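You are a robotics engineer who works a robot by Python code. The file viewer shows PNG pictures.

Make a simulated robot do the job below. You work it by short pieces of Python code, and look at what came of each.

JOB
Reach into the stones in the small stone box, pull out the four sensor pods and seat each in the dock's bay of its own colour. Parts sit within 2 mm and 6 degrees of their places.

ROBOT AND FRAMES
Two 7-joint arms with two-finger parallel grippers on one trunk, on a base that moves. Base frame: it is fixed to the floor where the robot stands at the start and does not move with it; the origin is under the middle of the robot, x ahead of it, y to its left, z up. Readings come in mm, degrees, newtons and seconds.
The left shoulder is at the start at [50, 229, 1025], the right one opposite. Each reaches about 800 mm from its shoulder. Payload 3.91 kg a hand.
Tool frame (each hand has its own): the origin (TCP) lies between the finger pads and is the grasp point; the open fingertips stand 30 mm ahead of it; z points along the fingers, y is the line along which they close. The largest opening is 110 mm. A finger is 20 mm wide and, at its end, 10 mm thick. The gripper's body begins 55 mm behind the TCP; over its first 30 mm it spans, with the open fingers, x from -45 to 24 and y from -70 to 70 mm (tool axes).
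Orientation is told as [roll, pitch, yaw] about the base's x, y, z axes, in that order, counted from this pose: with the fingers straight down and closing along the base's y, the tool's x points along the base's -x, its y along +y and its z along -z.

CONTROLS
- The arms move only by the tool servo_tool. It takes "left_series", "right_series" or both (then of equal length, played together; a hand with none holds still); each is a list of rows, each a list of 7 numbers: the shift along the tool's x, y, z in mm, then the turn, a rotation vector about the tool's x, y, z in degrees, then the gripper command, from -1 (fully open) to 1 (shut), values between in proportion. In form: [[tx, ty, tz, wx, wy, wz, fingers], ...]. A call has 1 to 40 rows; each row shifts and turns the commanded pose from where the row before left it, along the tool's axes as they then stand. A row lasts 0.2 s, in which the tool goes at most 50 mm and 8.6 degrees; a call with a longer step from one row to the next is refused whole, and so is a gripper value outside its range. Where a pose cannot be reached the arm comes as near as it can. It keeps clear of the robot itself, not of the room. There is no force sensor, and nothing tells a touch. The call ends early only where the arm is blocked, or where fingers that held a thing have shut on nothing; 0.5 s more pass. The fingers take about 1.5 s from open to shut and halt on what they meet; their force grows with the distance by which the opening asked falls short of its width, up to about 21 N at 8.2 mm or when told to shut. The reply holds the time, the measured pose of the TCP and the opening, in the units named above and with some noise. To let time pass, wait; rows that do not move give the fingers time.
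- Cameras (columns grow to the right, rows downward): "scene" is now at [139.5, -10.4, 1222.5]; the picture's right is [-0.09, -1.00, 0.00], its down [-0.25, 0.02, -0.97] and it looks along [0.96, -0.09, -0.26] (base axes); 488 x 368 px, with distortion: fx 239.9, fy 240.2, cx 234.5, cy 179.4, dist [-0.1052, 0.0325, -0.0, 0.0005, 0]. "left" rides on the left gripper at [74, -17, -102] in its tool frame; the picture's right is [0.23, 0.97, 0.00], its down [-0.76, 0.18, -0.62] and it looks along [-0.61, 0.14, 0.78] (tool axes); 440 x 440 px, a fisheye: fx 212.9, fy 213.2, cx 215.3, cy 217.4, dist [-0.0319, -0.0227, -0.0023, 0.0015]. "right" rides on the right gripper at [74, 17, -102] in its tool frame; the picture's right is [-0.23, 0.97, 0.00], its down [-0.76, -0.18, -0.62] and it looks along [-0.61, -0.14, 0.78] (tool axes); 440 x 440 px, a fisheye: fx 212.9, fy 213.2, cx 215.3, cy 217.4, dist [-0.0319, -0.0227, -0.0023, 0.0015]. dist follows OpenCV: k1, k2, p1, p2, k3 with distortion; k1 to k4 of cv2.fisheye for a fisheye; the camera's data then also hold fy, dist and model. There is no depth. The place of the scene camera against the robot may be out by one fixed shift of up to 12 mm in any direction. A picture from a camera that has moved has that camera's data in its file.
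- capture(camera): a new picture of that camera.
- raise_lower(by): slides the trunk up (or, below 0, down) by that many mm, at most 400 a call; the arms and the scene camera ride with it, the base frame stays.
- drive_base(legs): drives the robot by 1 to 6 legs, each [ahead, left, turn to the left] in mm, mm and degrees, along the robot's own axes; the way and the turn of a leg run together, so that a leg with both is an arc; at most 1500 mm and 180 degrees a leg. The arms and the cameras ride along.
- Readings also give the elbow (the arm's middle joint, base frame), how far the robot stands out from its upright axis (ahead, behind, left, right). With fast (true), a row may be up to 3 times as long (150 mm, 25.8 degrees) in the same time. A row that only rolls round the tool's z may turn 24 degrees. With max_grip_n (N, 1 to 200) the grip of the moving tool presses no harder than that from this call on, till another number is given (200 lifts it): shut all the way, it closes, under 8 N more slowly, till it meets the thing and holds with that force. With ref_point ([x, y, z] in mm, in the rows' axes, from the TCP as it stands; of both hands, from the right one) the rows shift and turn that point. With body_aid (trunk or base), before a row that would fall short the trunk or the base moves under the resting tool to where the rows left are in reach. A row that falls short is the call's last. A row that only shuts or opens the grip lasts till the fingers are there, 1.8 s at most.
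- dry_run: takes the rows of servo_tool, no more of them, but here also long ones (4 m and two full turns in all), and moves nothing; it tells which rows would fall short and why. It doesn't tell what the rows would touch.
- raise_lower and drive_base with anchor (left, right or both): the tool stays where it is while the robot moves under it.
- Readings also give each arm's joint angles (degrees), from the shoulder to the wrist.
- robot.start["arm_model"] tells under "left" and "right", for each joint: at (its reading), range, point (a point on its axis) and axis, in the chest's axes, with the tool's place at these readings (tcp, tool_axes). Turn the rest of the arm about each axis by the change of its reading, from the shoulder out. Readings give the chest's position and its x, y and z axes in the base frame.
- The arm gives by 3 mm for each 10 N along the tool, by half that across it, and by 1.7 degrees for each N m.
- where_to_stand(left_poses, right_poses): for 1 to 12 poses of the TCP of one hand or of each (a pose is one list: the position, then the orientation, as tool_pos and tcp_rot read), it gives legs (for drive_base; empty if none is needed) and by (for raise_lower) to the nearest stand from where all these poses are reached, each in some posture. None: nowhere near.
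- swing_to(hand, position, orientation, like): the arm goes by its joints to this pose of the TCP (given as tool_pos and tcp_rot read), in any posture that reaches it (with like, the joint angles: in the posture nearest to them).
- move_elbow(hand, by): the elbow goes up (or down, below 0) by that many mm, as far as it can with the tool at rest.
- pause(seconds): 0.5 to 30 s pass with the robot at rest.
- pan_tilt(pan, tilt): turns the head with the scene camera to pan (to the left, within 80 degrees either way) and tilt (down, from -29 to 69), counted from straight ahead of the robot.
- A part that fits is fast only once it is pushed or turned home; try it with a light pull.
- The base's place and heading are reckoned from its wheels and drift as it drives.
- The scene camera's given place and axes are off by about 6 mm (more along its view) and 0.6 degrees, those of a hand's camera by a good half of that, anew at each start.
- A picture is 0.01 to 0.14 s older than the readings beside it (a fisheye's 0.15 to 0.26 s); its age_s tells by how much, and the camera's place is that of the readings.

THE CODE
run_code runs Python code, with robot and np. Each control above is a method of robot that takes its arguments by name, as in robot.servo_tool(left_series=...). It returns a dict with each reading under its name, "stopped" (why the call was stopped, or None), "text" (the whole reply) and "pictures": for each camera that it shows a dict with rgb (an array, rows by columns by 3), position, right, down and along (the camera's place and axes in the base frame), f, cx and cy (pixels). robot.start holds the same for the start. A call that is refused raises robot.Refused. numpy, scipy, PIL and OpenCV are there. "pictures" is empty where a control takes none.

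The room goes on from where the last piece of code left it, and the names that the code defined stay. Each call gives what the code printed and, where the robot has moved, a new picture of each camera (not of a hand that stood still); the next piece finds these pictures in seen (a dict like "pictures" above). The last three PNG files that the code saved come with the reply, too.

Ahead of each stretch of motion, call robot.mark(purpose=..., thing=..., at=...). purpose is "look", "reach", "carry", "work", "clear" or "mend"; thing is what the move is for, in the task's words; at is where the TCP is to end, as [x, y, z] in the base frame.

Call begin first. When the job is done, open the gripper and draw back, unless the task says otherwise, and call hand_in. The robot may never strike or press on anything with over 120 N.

Request:
begin()

```text
The code runs in /workdir/runs/start0.
time_s: 0.0
left_tool_pos: [301.3, 182.2, 1083.5]
left_tcp_rot: [-0.1, 0.0, 0.1]
left_gripper_width: 110.0
left_joint angles: [117.5, 46.9, -69.4, 116.0, -51.9, 115.2, -98.5]
left_elbow: [248.8, 440.8, 1135.5]
right_tool_pos: [410.9, -74.0, 1104.5]
right_tcp_rot: [0.1, -0.1, 0.0]
right_gripper_width: 109.9
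right_joint angles: [116.0, 21.4, -74.6, 85.3, -65.5, 115.2, -107.2]
right_elbow: [315.4, -323.6, 1158.2]
trunk travel left (down, up): [-245.0, 258.0]
robot x, y, heading: [0.6, -1.3, -0.3]
stands out: [455.0, 295.0, 509.0, 392.0]
chest position: [-0.3, -0.0, 1024.9]
chest axes: [[1.0, 0.0, 0.0], [0.0, 1.0, 0.0], [0.0, 0.0, 1.0]]
head pan, tilt: [-5.4, 14.8]
at 0 s; pictures: scene, right, left
```

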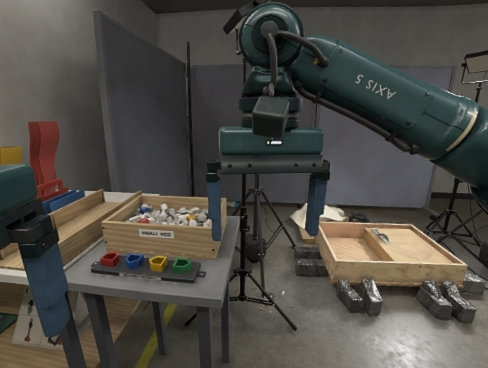

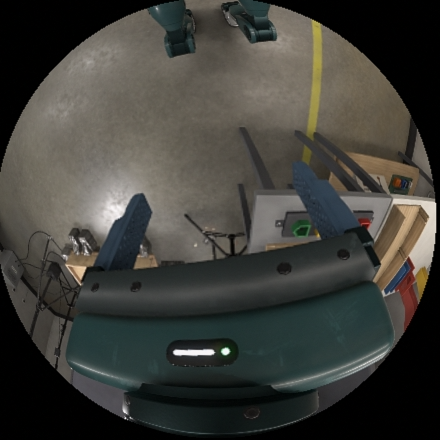

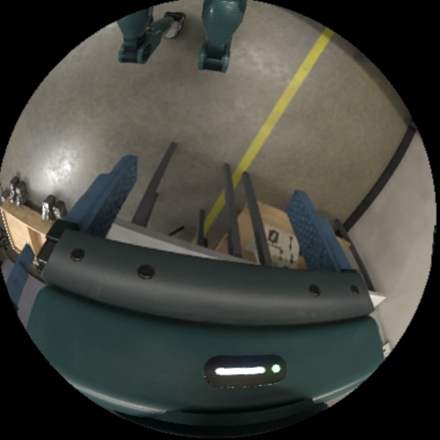

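```python
from PIL import Image
import cv2, json
s=robot.start
print(s.keys())
for k,v in s.items():
    if k not in('pictures',): print(k,v)
for k,p in s['pictures'].items():
    print(k,{a:b for a,b in p.items() if a!='rgb'})
im=s['pictures']['scene']['rgb']
Image.fromarray(im[170:330,40:270]).resize((1150,800),Image.LANCZOS).save('a.png')
print([m for m in dir(robot) if not m.startswith('_')])
```

```text
dict_keys(['stopped', 'text', 'time_s', 'left_tool_pos', 'left_tcp_rot', 'left_gripper_width', 'left_joint angles', 'left_elbow', 'right_tool_pos', 'right_tcp_rot', 'right_gripper_width', 'right_joint angles', 'right_elbow', 'trunk travel left (down, up)', 'robot x, y, heading', 'stands out', 'chest position', 'chest axes', 'head pan, tilt', 'pictures', 'arm_model'])
stopped None
text time_s: 0.0
left_tool_pos: [301.3, 182.2, 1083.5]
left_tcp_rot: [-0.1, 0.0, 0.1]
left_gripper_width: 110.0
left_joint angles: [117.5, 46.9, -69.4, 116.0, -51.9, 115.2, -98.5]
left_elbow: [248.8, 440.8, 1135.5]
right_tool_pos: [410.9, -74.0, 1104.5]
right_tcp_rot: [0.1, -0.1, 0.0]
right_gripper_width: 109.9
right_joint angles: [116.0, 21.4, -74.6, 85.3, -65.5, 115.2, -107.2]
right_elbow: [315.4, -323.6, 1158.2]
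trunk travel left (down, up): [-245.0, 258.0]
robot x, y, heading: [0.6, -1.3, -0.3]
stands out: [455.0, 295.0, 509.0, 392.0]
chest position: [-0.3, -0.0, 1024.9]
chest axes: [[1.0, 0.0, 0.0], [0.0, 1.0, 0.0], [0.0, 0.0, 1.0]]
head pan, tilt: [-5.4, 14.8]
time_s 0.0
left_tool_pos [301.3, 182.2, 1083.5]
left_tcp_rot [-0.1, 0.0, 0.1]
left_gripper_width 110.0
left_joint angles [117.5, 46.9, -69.4, 116.0, -51.9, 115.2, -98.5]
left_elbow [248.8, 440.8, 1135.5]
right_tool_pos [410.9, -74.0, 1104.5]
right_tcp_rot [0.1, -0.1, 0.0]
right_gripper_width 109.9
right_joint angles [116.0, 21.4, -74.6, 85.3, -65.5, 115.2, -107.2]
right_elbow [315.4, -323.6, 1158.2]
trunk travel left (down, up) [-245.0, 258.0]
robot x, y, heading [0.6, -1.3, -0.3]
stands out [455.0, 295.0, 509.0, 392.0]
chest position [-0.3, -0.0, 1024.9]
chest axes [[1.0, 0.0, 0.0], [0.0, 1.0, 0.0], [0.0, 0.0, 1.0]]
head pan, tilt [-5.4, 14.8]
arm_model {'left': {'at': [117.5, 46.95, -69.43, 115.98, -51.9, 115.16, -98.47], 'range': [[-66.0, 170.0], [-23.0, 147.0], [-147.0, 147.0], [2.0, 144.0], [-164.0, 164.0], [-115.0, 115.0], [-172.0, 172.0]], 'point': [[50.0, 164.6, 0.0], [50.0, 229.0, 0.0], [106.3, 297.0, 29.3], [246.6, 442.7, 110.3], [274.3, 364.4, 162.4], [301.7, 181.9, 249.3], [301.7, 181.8, 194.3]], 'axis': [[0.0, -1.0, 0.0], [-0.4618, 0.0, 0.887], [-0.6055, -0.7307, -0.3153], [0.6601, -0.2399, -0.7118], [-0.1343, 0.8947, -0.4261], [0.9889, 0.1485, 0.0002], [-0.0003, 0.001, 1.0]], 'slides': [False, False, False, False, False, False, False], 'tcp': [301.7, 181.7, 59.3], 'tool_axes': [[-1.0, -0.0012, -0.0003], [-0.0012, 1.0, -0.001], [0.0003, -0.001, -1.0]]}, 'right': {'at': [116.02, 21.37, -74.6, 85.26, -65.53, 115.16, -107.19], 'range': [[-66.0, 170.0], [-23.0, 147.0], [-147.0, 147.0], [2.0, 144.0], [-164.0, 164.0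], [-115.0, 115.0], [-172.0, 172.0]], 'point': [[50.0, -164.6, 0.0], [50.0, -229.0, 0.0], [127.8, -262.9, 38.0], [313.4, -324.0, 134.5], [355.4, -249.7, 182.8], [410.0, -73.3, 269.6], [410.0, -73.3, 214.6]], 'axis': [[0.0, -1.0, 0.0], [0.4387, 0.0, -0.8986], [0.8368, -0.3644, 0.4086], [-0.51, -0.2474, 0.8239], [0.2675, 0.8646, 0.4252], [-0.9553, 0.2956, 0.0001], [-0.0001, 0.0001, -1.0]], 'slides': [False, False, False, False, False, False, False], 'tcp': [410.0, -73.3, 79.6], 'tool_axes': [[-1.0, 0.0001, 0.0001], [0.0001, 1.0, 0.0001], [-0.0001, 0.0001, -1.0]]}}
scene {'position': array([ 139.5,  -10.4, 1222.5]), 'right': array([-0.0935, -0.9956,  0.    ]), 'down': array([-0.2543,  0.0239, -0.9668]), 'along': array([ 0.9626, -0.0904, -0.2554]), 'f': 239.9, 'cx': 234.5, 'cy': 179.4, 'fy': 240.2, 'dist': array([-0.1052,  0.0325, -0.    ,  0.0005,  0.    ]), 'model': 'radial', 'age_s': 0.054}
right {'position': array([ 336.1,  -56.5, 1205.4]), 'right': array([2.262e-01, 9.741e-01, 2.000e-04]), 'down': array([ 0.7621, -0.1771,  0.6227]), 'along': array([ 0.6066, -0.1406, -0.7825]), 'f': 212.9, 'cx': 215.3, 'cy': 217.4, 'fy': 213.2, 'dist': array([-0.0319, -0.0227, -0.0023,  0.0015]), 'model': 'fisheye', 'age_s': 0.169}
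left {'position': array([ 227.7,  163.5, 1186.7]), 'right': array([-2.287e-01,  9.735e-01,  4.000e-04]), 'down': array([0.7619, 0.1787, 0.6226]), 'along': array([ 0.606 ,  0.1427, -0.7826]), 'f': 212.9, 'cx': 215.3, 'cy': 217.4, 'fy': 213.2, 'dist': array([-0.0319, -0.0227, -0.0023,  0.0015]), 'model': 'fisheye', 'age_s': 0.184}
['Refused', 'start']
at 0 s; pictures: a.png
```

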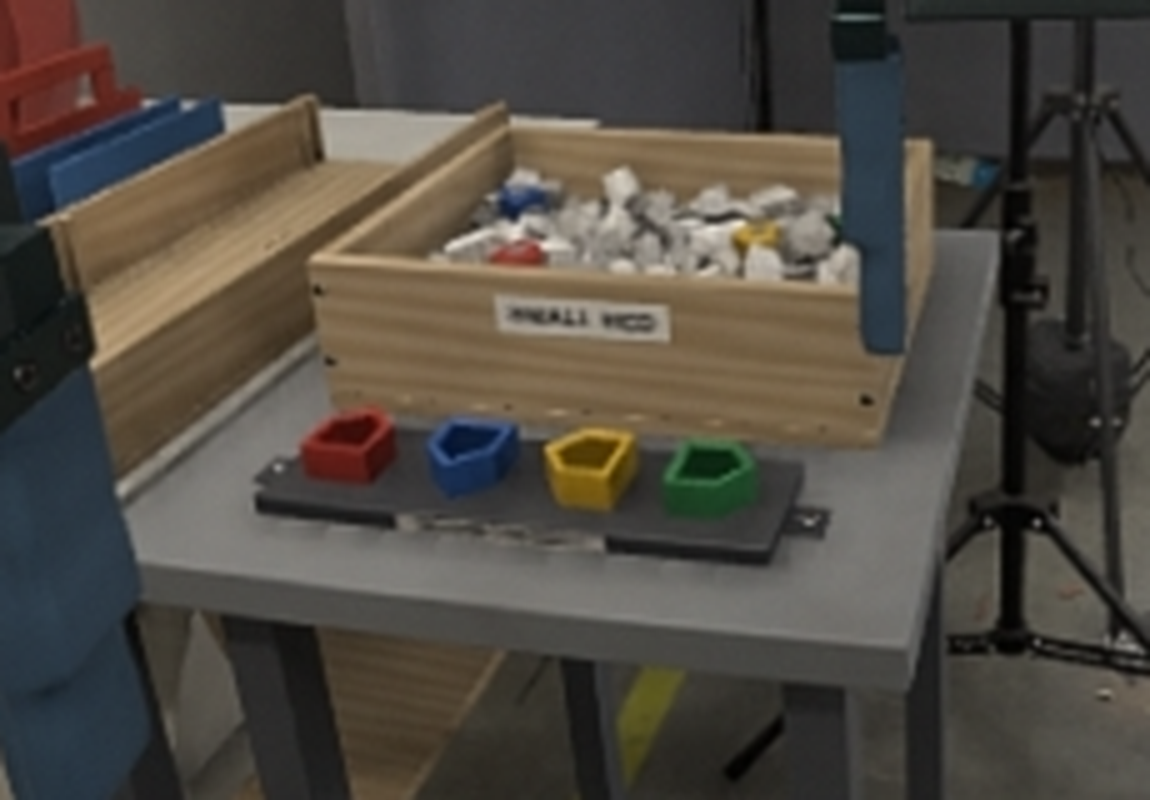

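```python
from scipy.spatial.transform import Rotation as Rot
from scipy.optimize import least_squares
np.set_printoptions(precision=2,suppress=True,linewidth=150)
def Kof(p): return np.array([[p['f'],0,p['cx']],[0,p['fy'],p['cy']],[0,0,1.]])
def Rof(p):
    R=np.array([p['right'],p['down'],p['along']],float).T
    u,_,vt=np.linalg.svd(R); return u@vt
def rays(p,uv):
    uv=np.array(uv,float).reshape(-1,1,2)
    if p['model']=='fisheye': n=cv2.fisheye.undistortPoints(uv,Kof(p),np.array(p['dist'],float))
    else: n=cv2.undistortPointsIter(uv,Kof(p),np.array(p['dist'],float),None,None,(cv2.TERM_CRITERIA_COUNT|cv2.TERM_CRITERIA_EPS,100,1e-9))
    n=n.reshape(-1,2); d=np.c_[n,np.ones(len(n))]; d=d@Rof(p).T
    return d/np.linalg.norm(d,axis=1)[:,None]
def proj(p,X):
    X=np.array(X,float).reshape(-1,3); c=(X-p['position'])@Rof(p)
    k=p['dist']
    if p['model']=='fisheye':
        r=np.hypot(c[:,0],c[:,1]); th=np.arctan2(r,c[:,2])
        td=th*(1+k[0]*th**2+k[1]*th**4+k[2]*th**6+k[3]*th**8)
        x=c[:,0]/np.maximum(r,1e-9)*td; y=c[:,1]/np.maximum(r,1e-9)*td
    else:
        a=c[:,0]/c[:,2]; b=c[:,1]/c[:,2]; r2=a*a+b*b; g=1+k[0]*r2+k[1]*r2**2+k[4]*r2**3
        x=a*g+2*k[2]*a*b+k[3]*(r2+2*a*a); y=b*g+k[2]*(r2+2*b*b)+2*k[3]*a*b
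    return np.c_[p['f']*x+p['cx'],p['fy']*y+p['cy']]
def onz(p,uv,z):
    d=rays(p,uv); t=(z-p['position'][2])/d[:,2]; return p['position']+d*t[:,None]
def tri(obs):
    A=np.zeros((3,3));b=np.zeros(3)
    for p,uv in obs:
        d=rays(p,uv)[0]; M=np.eye(3)-np.outer(d,d); A+=M; b+=M@p['position']
    X=np.linalg.solve(A,b)
    return X,[ (proj(p,X)[0]-np.array(uv)).round(1).tolist() for p,uv in obs]
def crop(p,x0,y0,x1,y1,s,name,grid=10):
    im=Image.fromarray(p['rgb'][y0:y1,x0:x1]).resize(((x1-x0)*s,(y1-y0)*s),Image.BICUBIC)
    a=np.array(im)
    if grid:
        for x in range((x0//grid+1)*grid,x1,grid):
            X=int((x-x0+.5)*s); cv2.line(a,(X,0),(X,8),(255,255,0),1); cv2.putText(a,str(x),(X-12,20),0,0.35,(255,255,0),1)
        for y in range((y0//grid+1)*grid,y1,grid):
            Y=int((y-y0+.5)*s); cv2.line(a,(0,Y),(8,Y),(255,255,0),1); cv2.putText(a,str(y),(10,Y+4),0,0.35,(255,255,0),1)
    if name: Image.fromarray(a).save(name)
    return a
P0=robot.start['pictures']
print(tri([(P0['scene'],(182,263)),(P0['right'],(302,228))]))
print(tri([(P0['scene'],(109.5,256)),(P0['right'],(366,224))]))
print(tri([(P0['scene'],(221.5,299.5)),(P0['right'],(256,194))]))
crop(P0['right'],230,160,430,300,5,'b.png');
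```

```text
(array([686.03,  73.49, 855.23]), [[0.7, 0.5], [0.8, 0.3]])
(array([720.81, 273.88, 859.53]), [[0.7, 0.8], [0.8, 0.6]])
(array([599.28, -23.68, 809.37]), [[0.4, 0.1], [0.4, 0.1]])
at 0 s; pictures: b.png
```

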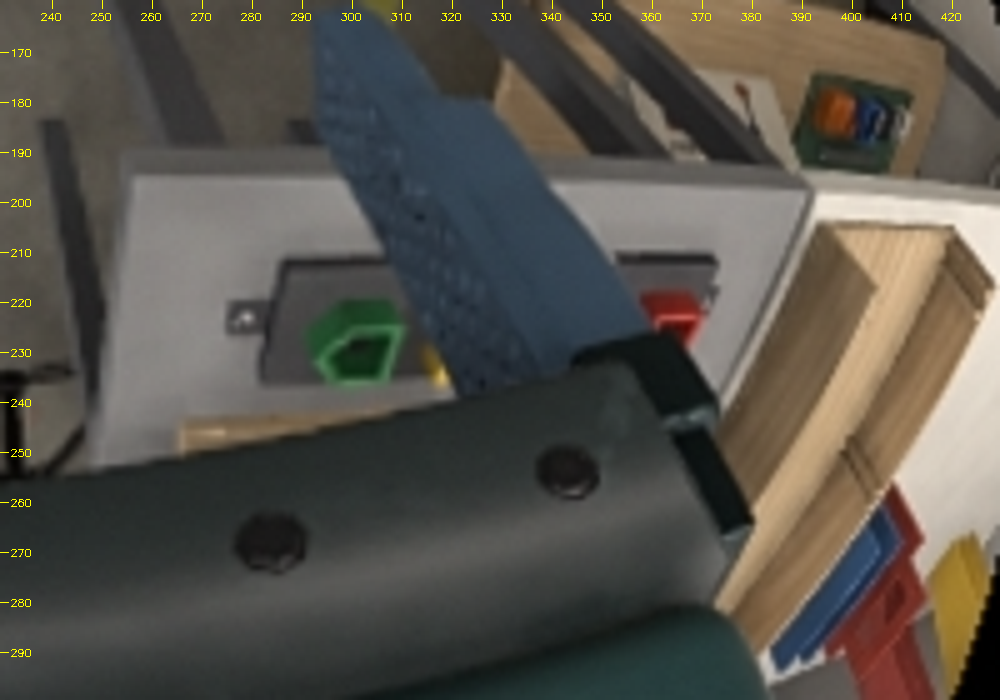

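```python
S=P0['scene']
def c2(x,y): return (40+x/5-.4,170+y/5-.4)
for z in (812,825):
  print('z',z)
  print('table',onz(S,[c2(908,648),c2(140,562),c2(997,231),c2(120,500),c2(325,345)],z))
  print('box bottom',onz(S,[c2(879,445),c2(335,408)],z))
  print('right cam table',onz(P0['right'],[(256,194),(392,197),(249,250)],z))
for z in (910,925,940):
  print('box top',z,onz(S,[c2(310,258),c2(860,288),c2(932,141),c2(505,125)],z))
print('bays',onz(S,[c2(348,428),c2(474,438),c2(592,447),c2(710,462)],857))
print('pods',onz(S,[c2(520,197),c2(518,250),c2(755,232),c2(835,222)],900))
print('base legs',onz(P0['left'],[(213,70),(133,62),(175,35)],100),onz(P0['right'],[(180,55),(262,40)],100))
```

```text
z 812
table [[ 597.83  -22.1   812.  ]
 [ 680.19  378.6   812.  ]
 [1080.54 -118.03  812.  ]
 [ 735.48  420.97  812.  ]
 [ 915.55  377.66  812.  ]]
box bottom [[768.13 -11.92 812.  ]
 [830.45 335.91 812.  ]]
right cam table [[597.19 -24.76 812.  ]
 [685.19 409.17 812.  ]
 [773.25 -62.95 812.  ]]
z 825
table [[ 583.32  -21.73  825.  ]
 [ 663.07  366.28  825.  ]
 [1050.74 -114.63  825.  ]
 [ 716.6   407.31  825.  ]
 [ 890.98  365.37  825.  ]]
box bottom [[748.23 -11.87 825.  ]
 [808.57 324.94 825.  ]]
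right cam table [[588.56 -25.81 825.  ]
 [673.65 393.78 825.  ]
 [758.8  -62.74 825.  ]]
box top 910 [[ 845.33  342.57  910.  ]
 [ 780.56   -3.48  910.  ]
 [1037.    -60.91  910.  ]
 [1107.08  292.15  910.  ]]
box top 925 [[ 811.45  325.62  925.  ]
 [ 749.79   -3.81  925.  ]
 [ 993.92  -58.48  925.  ]
 [1060.64  277.63  925.  ]]
box top 940 [[ 777.57  308.68  940.  ]
 [ 719.02   -4.14  940.  ]
 [ 950.84  -56.06  940.  ]
 [1014.19  263.11  940.  ]]
bays [[733.29 282.02 857.  ]
 [720.17 208.1  857.  ]
 [708.06 141.59 857.  ]
 [690.16  76.69 857.  ]]
pods [[967.41 243.4  900.  ]
 [872.8  219.61 900.  ]
 [891.21  66.78 900.  ]
 [903.92  13.5  900.  ]]
base legs [[ 193.31  144.55  100.  ]
 [ 192.46 -269.69  100.  ]
 [  21.72  -83.91  100.  ]] [[ 166.96 -194.13  100.  ]
 [ 160.13  220.48  100.  ]]
at 0 s; pictures: none, as the robot has not moved
```

```python
def ortho(p,z,xc,yc,half,res,name=None,grid=None,interp=cv2.INTER_CUBIC):
    # top view: up=+x, left=+y
    n=int(2*half/res)
    i,j=np.mgrid[0:n,0:n]
    X=xc+half-(i+.5)*res; Y=yc+half-(j+.5)*res
    uv=proj(p,np.c_[X.ravel(),Y.ravel(),np.full(n*n,z)]).astype(np.float32).reshape(n,n,2)
    a=cv2.remap(np.ascontiguousarray(p['rgb']),uv[...,0],uv[...,1],interp)
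    if grid:
        for x in range(int(np.ceil((xc-half)/grid))*grid,int(xc+half),grid):
            I=int((xc+half-x)/res); cv2.line(a,(0,I),(10,I),(255,255,0),1); cv2.putText(a,str(x),(12,I+4),0,0.38,(255,255,0),1)
        for y in range(int(np.ceil((yc-half)/grid))*grid,int(yc+half),grid):
            J=int((yc+half-y)/res); cv2.line(a,(J,0),(J,10),(255,255,0),1); cv2.putText(a,str(y),(J-12,22),0,0.38,(255,255,0),1)
    return a if name is None else Image.fromarray(a).save(name)
ortho(P0['left'],0,500,200,700,1.6,'a.png',100)
ortho(P0['right'],0,500,200,700,1.6,'b.png',100)
print(robot.where_to_stand(left_poses=[[967,243,880,0,0,-11],[967,243,1020,0,0,-11],[728,278,870,0,0,-11]],right_poses=[[904,13,880,0,0,-11],[904,13,1020,0,0,-11],[688,75,870,0,0,-11]]))
```

```text
{'stopped': None, 'text': 'legs: [[375.0, 225.0, 0.0], [0.0, 0.0, -15.0]]\nby: 100.0', 'legs': [[375.0, 225.0, 0.0], [0.0, 0.0, -15.0]], 'by': 100.0, 'pictures': {}}
at 0 s; pictures: scene, a.png, b.png
```

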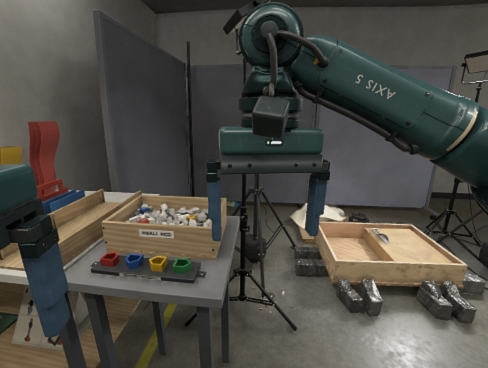

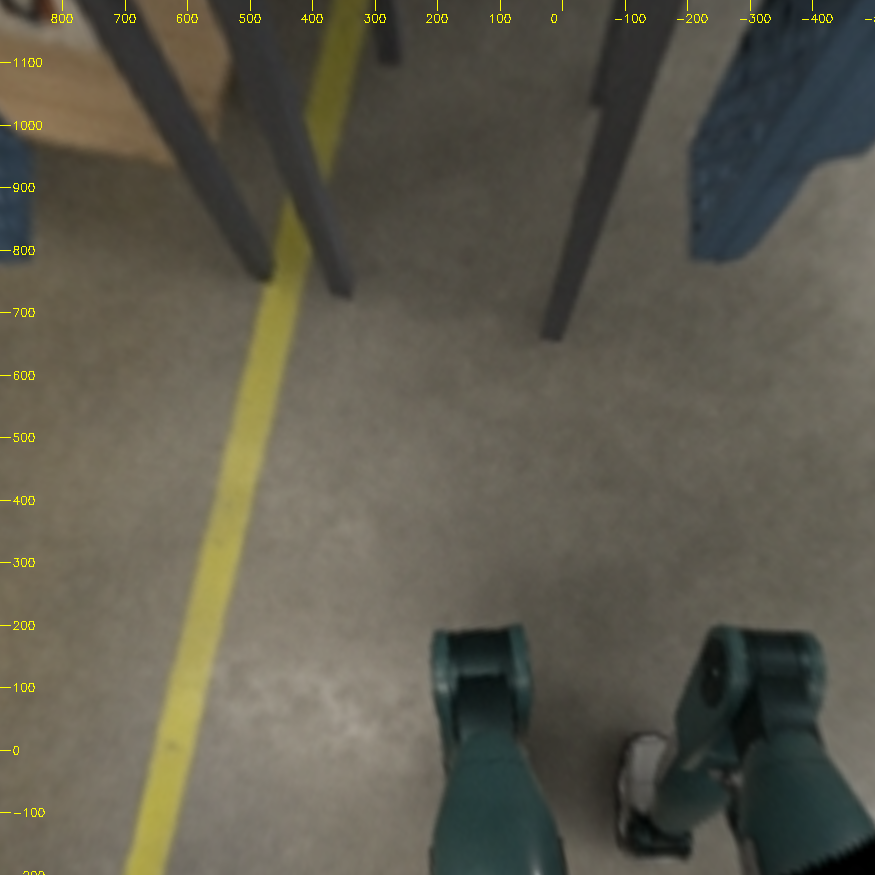

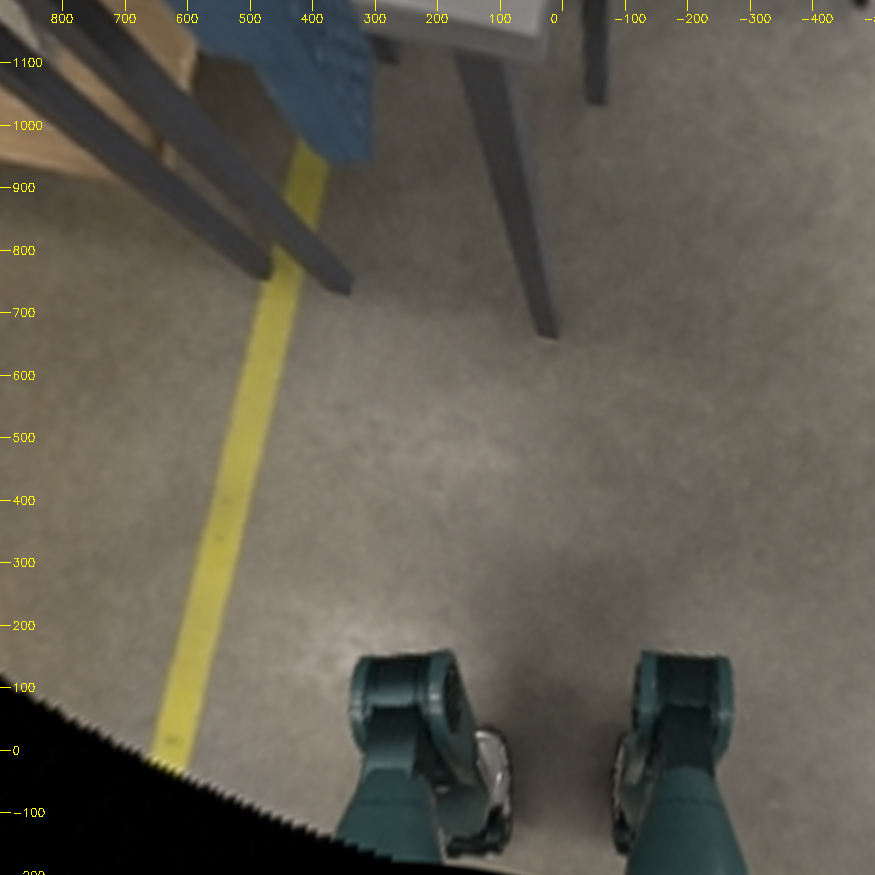

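```python
robot.mark(purpose="reach",thing="sensor pods in the small stone box",at=[716,345,1223])
r=robot.raise_lower(by=140); print(r['text'])
PA=robot.capture(camera='scene')['pictures']['scene']
```

```text
time_s: 2.3
left_tool_pos: [301.6, 181.8, 1223.7]
left_tcp_rot: [-0.1, 0.0, 0.1]
left_gripper_width: 110.0
left_joint angles: [117.4, 47.0, -69.4, 116.1, -52.0, 115.1, -98.4]
left_elbow: [247.6, 444.6, 1275.2]
right_tool_pos: [410.9, -74.1, 1242.7]
right_tcp_rot: [0.1, -0.1, 0.0]
right_gripper_width: 109.9
right_joint angles: [116.0, 21.5, -74.8, 85.4, -65.5, 115.0, -107.2]
right_elbow: [312.0, -323.3, 1298.2]
trunk travel left (down, up): [-385.0, 118.0]
robot x, y, heading: [0.6, -1.3, -0.3]
stands out: [455.0, 295.0, 510.0, 392.0]
chest position: [0.9, -0.1, 1165.0]
chest axes: [[1.0, 0.0, -0.0001], [0.0, 1.0, 0.0], [0.0001, 0.0, 1.0]]
head pan, tilt: [-5.4, 14.8]
at 2 s; pictures: scene, right, left
```

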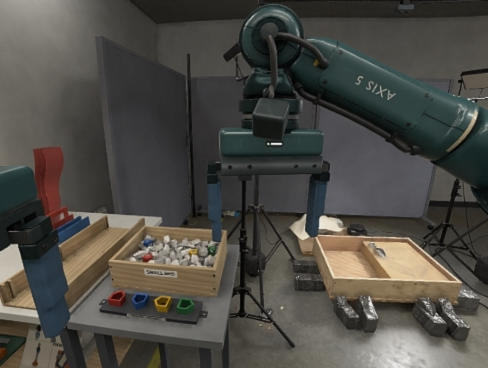

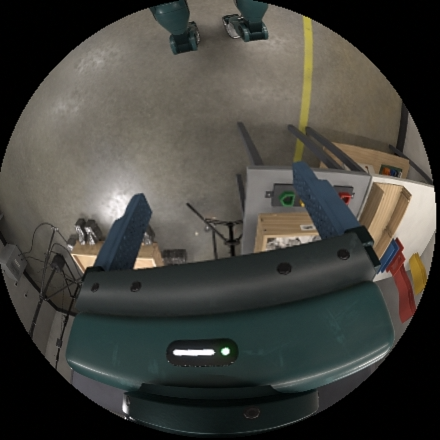

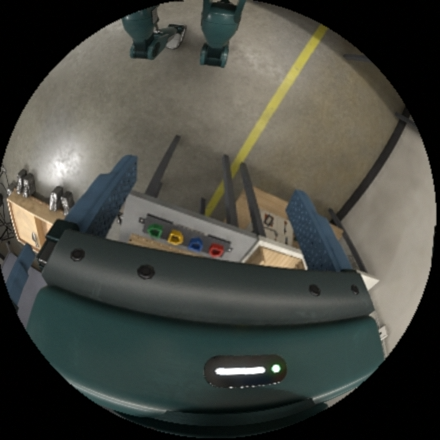

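```python
P1=dict(seen)
r=robot.drive_base(legs=[[385,235,0],[0,0,-11.2]]); print(r['text'])
robot.mark(purpose="look",thing="dock and small stone box",at=r['left_tool_pos'])
r=robot.pan_tilt(pan=0,tilt=55); print(r['text'])
```

```text
time_s: 5.9
left_tool_pos: [724.5, 355.9, 1223.5]
left_tcp_rot: [-0.1, -0.1, -10.6]
left_gripper_width: 110.0
left_joint angles: [117.4, 46.9, -69.3, 116.0, -51.9, 115.2, -98.4]
left_elbow: [721.1, 621.0, 1273.5]
right_tool_pos: [783.4, 85.8, 1244.0]
right_tcp_rot: [0.0, 0.0, -10.7]
right_gripper_width: 109.9
right_joint angles: [116.1, 21.4, -74.7, 85.4, -65.5, 115.0, -107.2]
right_elbow: [642.6, -144.6, 1299.1]
trunk travel left (down, up): [-385.0, 118.0]
robot x, y, heading: [390.6, 232.7, -10.7]
stands out: [455.0, 295.0, 510.0, 391.0]
chest position: [394.2, 233.3, 1164.8]
chest axes: [[0.9827, -0.1852, -0.0002], [0.1852, 0.9827, -0.0006], [0.0003, 0.0006, 1.0]]
head pan, tilt: [-5.4, 14.8]
time_s: 7.3
left_tool_pos: [723.9, 355.2, 1223.6]
left_tcp_rot: [0.0, -0.1, -10.6]
left_gripper_width: 110.0
left_joint angles: [117.4, 47.0, -69.3, 116.0, -51.9, 115.2, -98.4]
left_elbow: [721.1, 621.0, 1273.5]
right_tool_pos: [783.2, 83.8, 1243.8]
right_tcp_rot: [0.0, 0.0, -10.7]
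right_gripper_width: 109.9
right_joint angles: [116.1, 21.4, -74.7, 85.4, -65.5, 115.0, -107.2]
right_elbow: [644.2, -144.1, 1302.1]
trunk travel left (down, up): [-385.0, 118.0]
robot x, y, heading: [390.6, 232.7, -10.7]
stands out: [455.0, 295.0, 510.0, 392.0]
chest position: [394.1, 231.8, 1165.5]
chest axes: [[0.9827, -0.1855, 0.0], [0.1855, 0.9827, 0.0], [0.0, 0.0, 1.0]]
head pan, tilt: [0.1, 54.9]
at 7 s; pictures: scene, right, left
```

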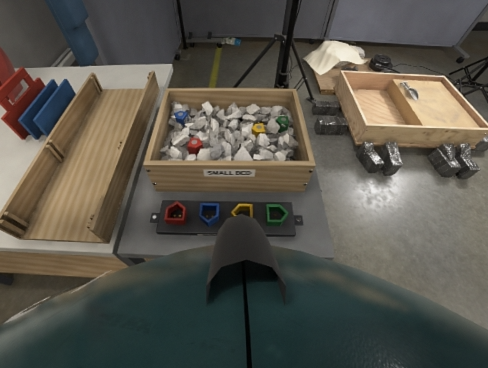

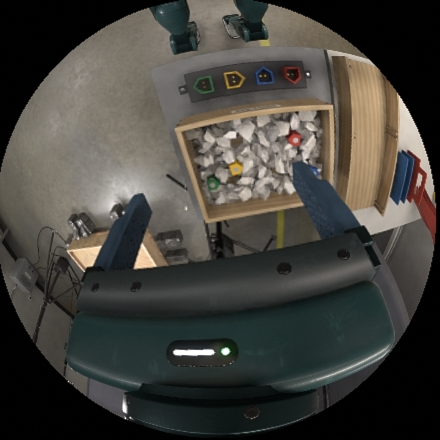

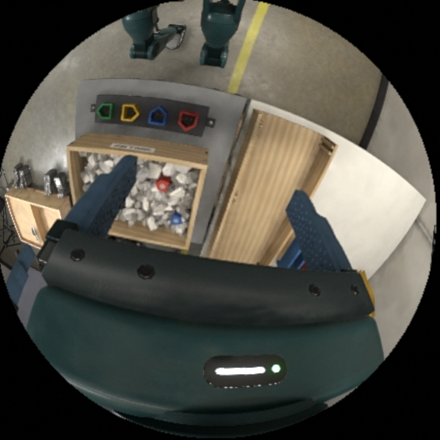

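```python
def cap(cam,n=5,verbose=False):
    ps=[];rs=[]
    for i in range(n):
        r=robot.capture(camera=cam); ps.append(r['pictures'][cam]); rs.append(r)
        if verbose: print(ps[-1]['position'],ps[-1]['along'].round(4).tolist(),r.get('time_s'))
    p=dict(ps[0]); p['rgb']=np.clip(np.mean([q['rgb'].astype(float) for q in ps],0)+.5,0,255).astype(np.uint8)
    for k in('position','right','down','along'): p[k]=np.mean([q[k] for q in ps],0)
    p['last']=rs[-1]
    return p
P2={c:cap(c,5,True) for c in('scene','left','right')}
print(P2['left']['last']['text'])
crop(P2['scene'],135,80,325,245,6,'a.png');crop(P2['right'],165,50,345,225,6,'b.png');crop(P2['left'],60,85,225,255,6,'c.png');
```

```text
[ 504.3  212.  1292.3] [0.5652, -0.1059, -0.8181] None
[ 504.3  212.  1292.3] [0.5652, -0.1059, -0.8181] None
[ 504.3  212.  1292.3] [0.5652, -0.1059, -0.8181] None
[ 504.3  212.  1292.3] [0.5652, -0.1059, -0.8181] None
[ 504.3  212.  1292.3] [0.5652, -0.1059, -0.8181] None
[ 649.7  350.6 1327. ] [0.6233, 0.0271, -0.7815] None
[ 649.7  350.6 1327. ] [0.6233, 0.0271, -0.7815] None
[ 649.7  350.6 1327. ] [0.6233, 0.0271, -0.7815] None
[ 649.7  350.6 1327. ] [0.6233, 0.0271, -0.7815] None
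[ 649.7  350.6 1327. ] [0.6233, 0.0271, -0.7815] None
[ 714.7  113.8 1344.6] [0.5708, -0.2516, -0.7816] None
[ 714.7  113.8 1344.6] [0.5708, -0.2516, -0.7816] None
[ 714.7  113.8 1344.6] [0.5708, -0.2516, -0.7816] None
[ 714.7  113.8 1344.6] [0.5708, -0.2516, -0.7816] None
[ 714.7  113.8 1344.6] [0.5708, -0.2516, -0.7816] None
taken
at 7 s; pictures: a.png, b.png, c.png
```

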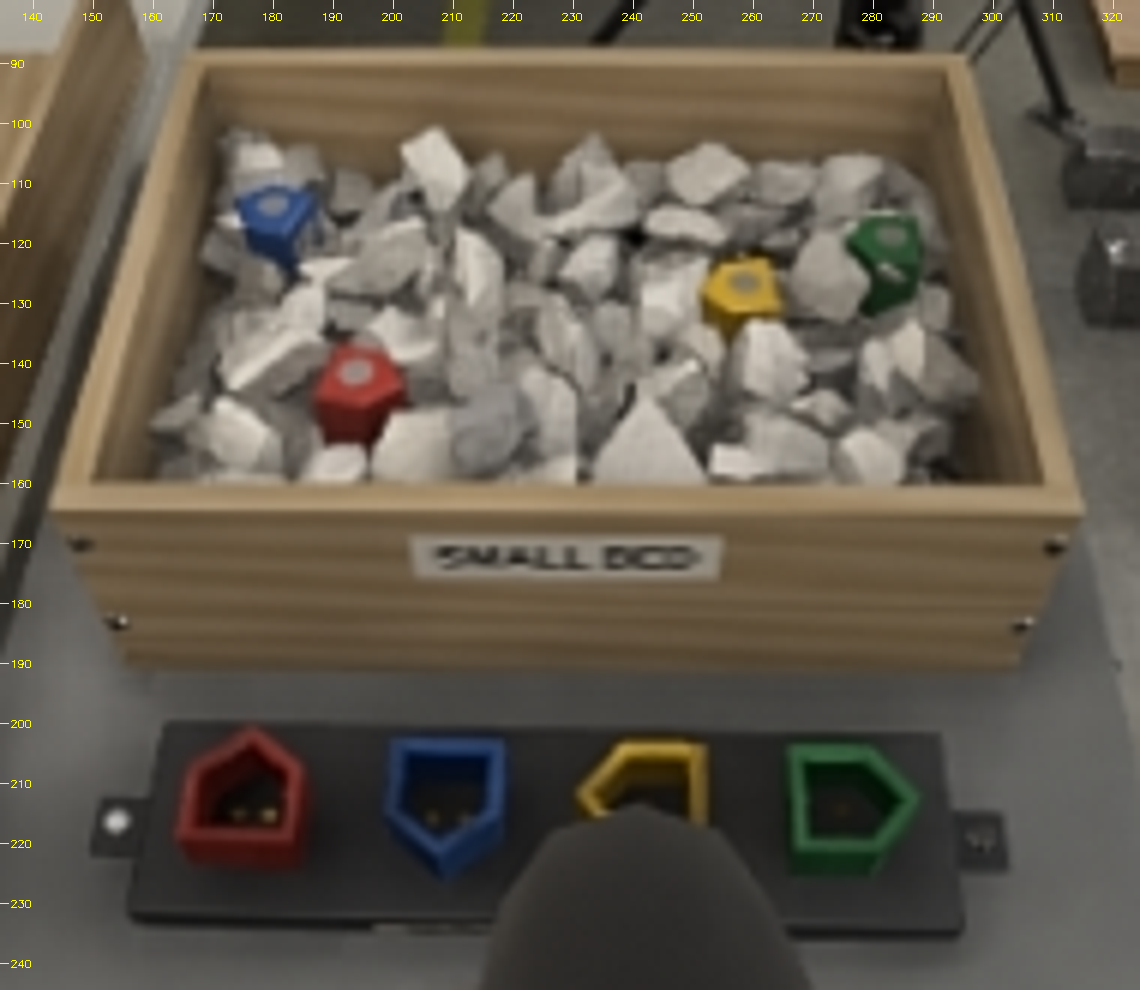

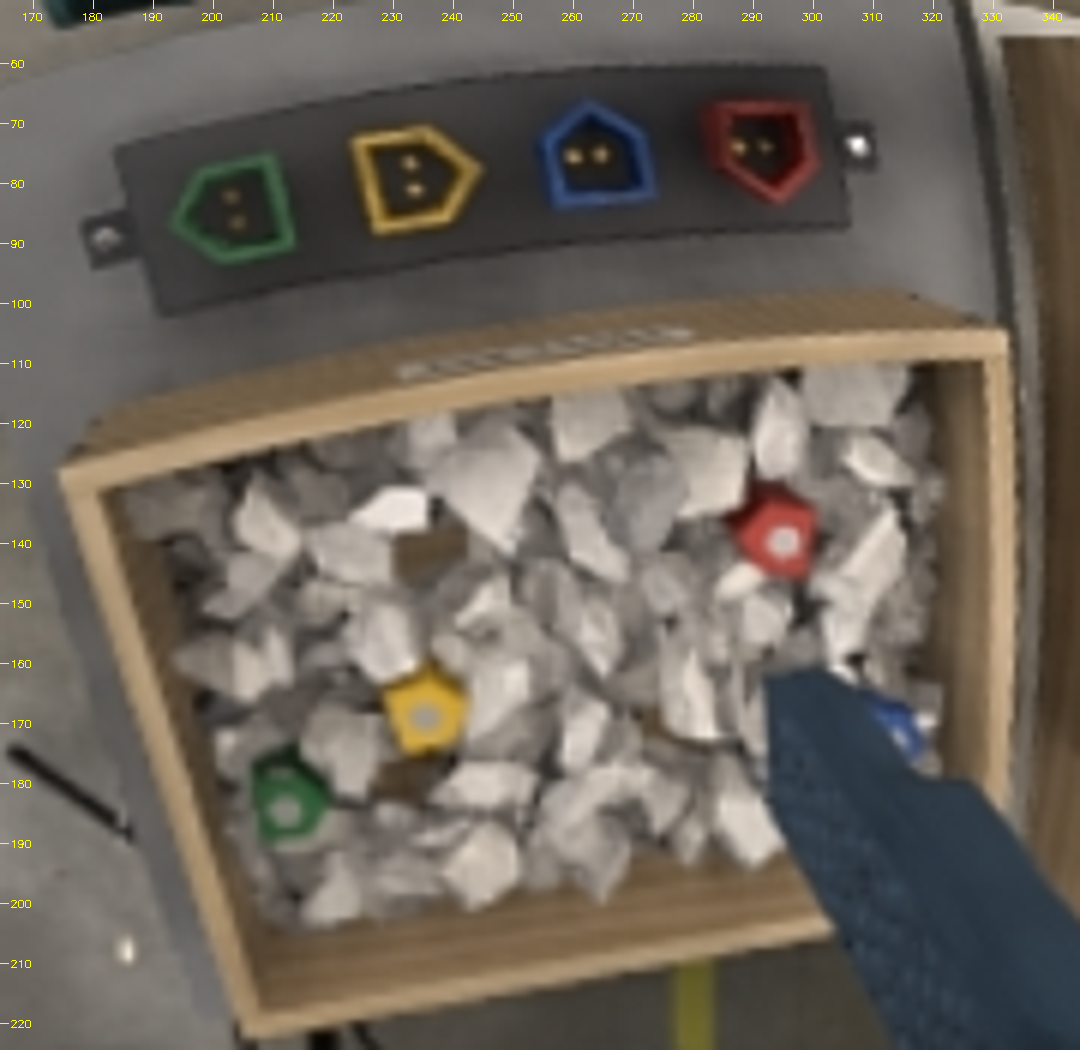

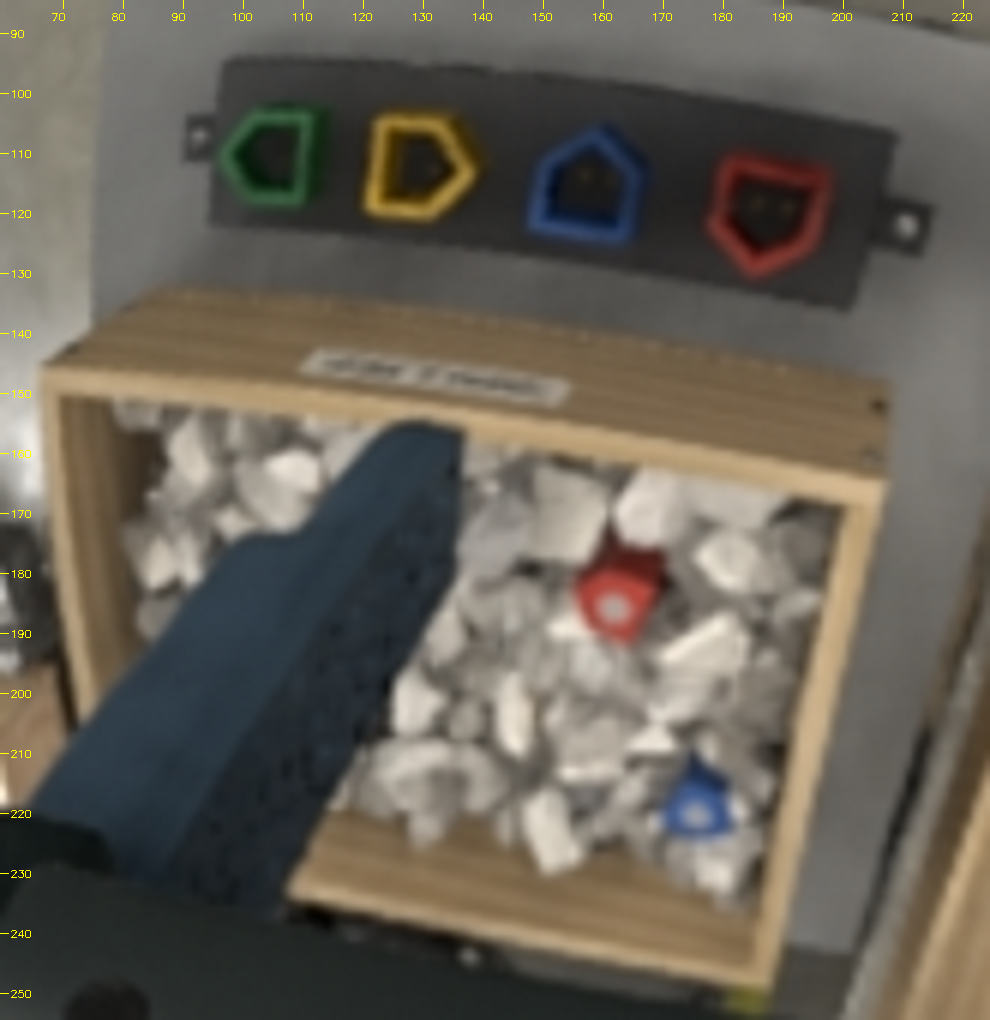

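```python
def cs(X,Y): return (P2['scene'],(135+X/6-.5,80+Y/6-.5))
def cr(X,Y): return (P2['right'],(165+X/6-.5,50+Y/6-.5))
def cl(X,Y): return (P2['left'],(60+X/6-.5,85+Y/6-.5))
obs={'red':[cs(356,372),cr(783,541),cl(614,607)],'blue':[cs(273,206),cr(903,738),cl(695,814)],'yellow':[cs(744,283),cr(426,717)],'green':[cs(892,236),cr(285,810)],
'screwL':[cs(117,821),cr(858,144),cl(906,225)],'screwR':[cs(981,838),cr(106,238),cl(200,134)],
'redtip':[cs(252,726),cr(777,204),cl(758,277)],'greentip':[cs(920,798),cr(169,221),cl(219,156)],'yeltip':[cs(577,795),cr(484,171),cl(478,170)],
'boxFL':[cs(51,508),cr(1008,332),cl(886,482)],'boxFR':[cs(1085,514),cr(58,469),cl(42,366)],'boxBL':[cs(190,52),cl(770,990)],'boxBR':[cs(968,55),cr(244,1039)]}
for k,o in obs.items():
    print(k,*tri(o), 'hands only', tri(o[1:]) if len(o)==3 else '')
a=[ortho(P2[c],895,900,130,200,0.5,None,50) for c in('scene','right','left')]
for x,n in zip(a,'abc'): Image.fromarray(x).save(n+'.png')
```

```text
red [913.52 230.91 881.01] [[1.1, 0.0], [0.3, -0.7], [0.5, 0.7]] hands only (array([914.29, 229.62, 879.09]), [[-0.4, -0.5], [0.1, 0.6]])
blue [1013.93  259.66  888.99] [[0.2, -0.4], [-0.4, -0.5], [0.4, 0.2]] hands only (array([1012.78,  259.2 ,  891.36]), [[-0.2, -0.4], [0.1, 0.4]])
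yellow [938.38  68.91 877.93] [[0.1, 0.0], [0.2, 0.0]] hands only 
green [954.84  -0.96 879.13] [[0.1, 0.0], [0.1, 0.0]] hands only 
screwL [771.83 344.55 806.28] [[1.1, 0.4], [0.2, -1.0], [0.3, 1.4]] hands only (array([772.27, 344.4 , 800.64]), [[-0.7, -0.9], [0.2, 1.1]])
screwR [705.99  27.99 808.92] [[1.0, -0.2], [-0.6, -1.5], [0.8, 1.4]] hands only (array([705.89,  26.4 , 808.05]), [[-1.2, -1.3], [0.5, 1.4]])
redtip [787.97 287.18 832.83] [[1.1, 0.3], [0.3, -0.9], [0.3, 1.2]] hands only (array([788.46, 286.39, 828.36]), [[-0.6, -0.7], [0.2, 0.9]])
greentip [712.41  56.99 840.94] [[0.6, -0.5], [-0.6, -1.0], [0.7, 0.7]] hands only (array([712.56,  56.78, 842.91]), [[-0.8, -0.8], [0.3, 0.9]])
yeltip [738.44 174.99 834.99] [[0.7, -0.1], [-0.9, -1.6], [0.7, 1.7]] hands only (array([738.5 , 174.18, 834.57]), [[-1.2, -1.5], [0.5, 1.7]])
boxFL [845.56 342.02 903.78] [[0.9, 0.3], [0.1, -0.9], [0.3, 1.2]] hands only (array([846.28, 341.7 , 900.94]), [[-0.6, -0.8], [0.2, 1.0]])
boxFR [776.73 -10.47 906.41] [[0.2, -0.5], [-1.1, -1.0], [0.7, 0.6]] hands only (array([776.5 ,  -9.18, 909.65]), [[-0.9, -1.0], [0.3, 1.0]])
boxBL [1105.73  290.79  908.73] [[0.0, -0.1], [0.0, -0.0]] hands only 
boxBR [1040.37  -60.02  906.15] [[-0.2, -0.0], [-0.2, -0.0]] hands only
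at 7 s; pictures: a.png, b.png, c.png
```

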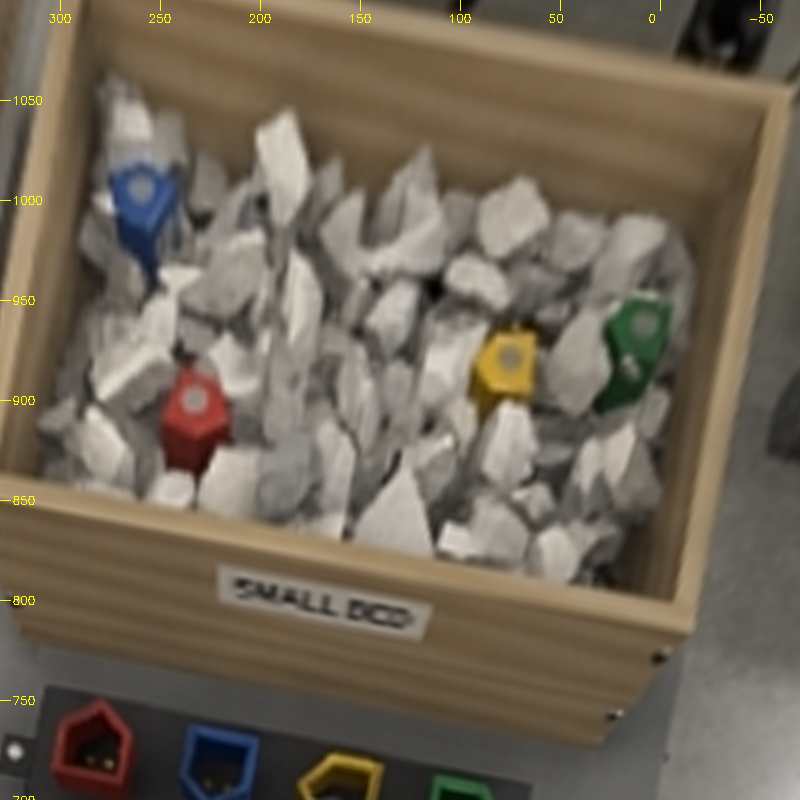

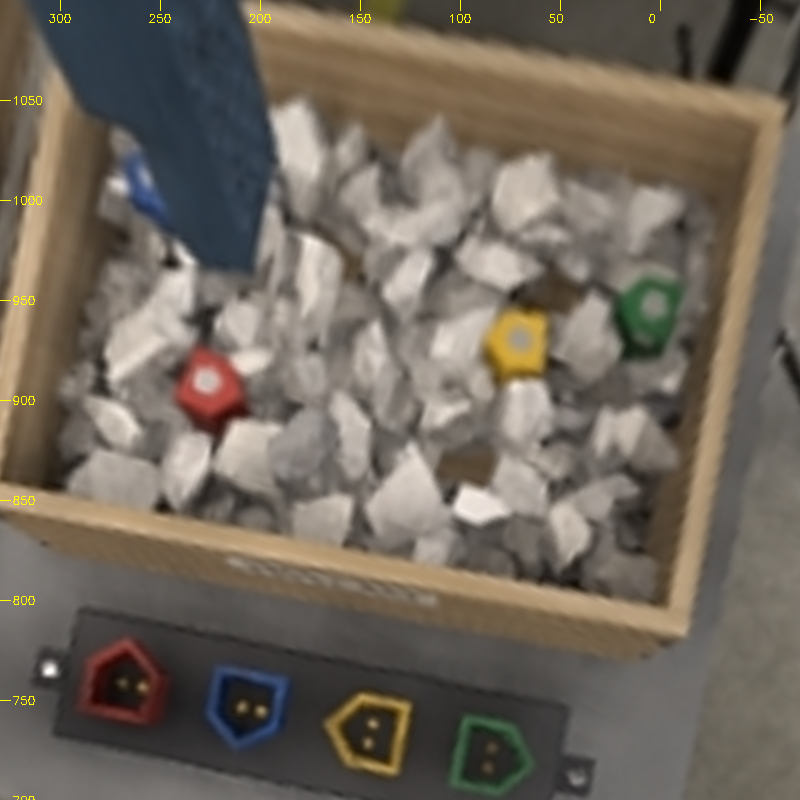

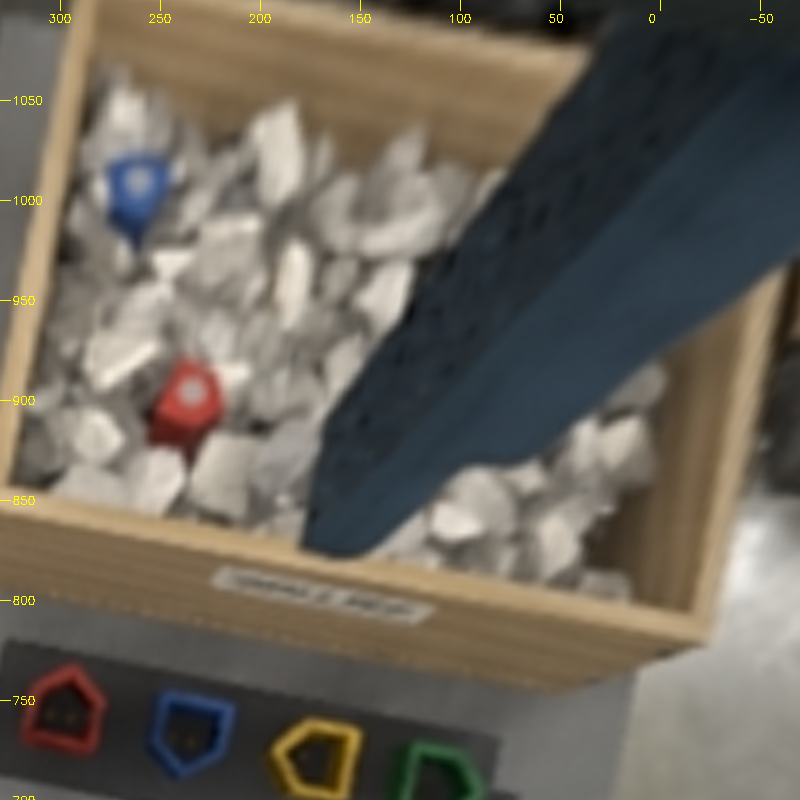

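```python
pods={k:tri(obs[k])[0] for k in('red','blue','yellow','green')}
rows=[]
for c in('scene','right','left'):
    rows.append(np.hstack([ortho(P2[c],X[2],X[0],X[1],42,0.25,None,20) for X in pods.values()]))
Image.fromarray(np.vstack(rows)).save('a.png')
ortho(P2['right'],836,740,185,150,0.25,'b.png',20)
a=np.array(Image.open('b.png'));Image.fromarray(np.vstack([a[:30],a[330:870]])).save('b.png')
```

```text
at 7 s; pictures: a.png, b.png
```

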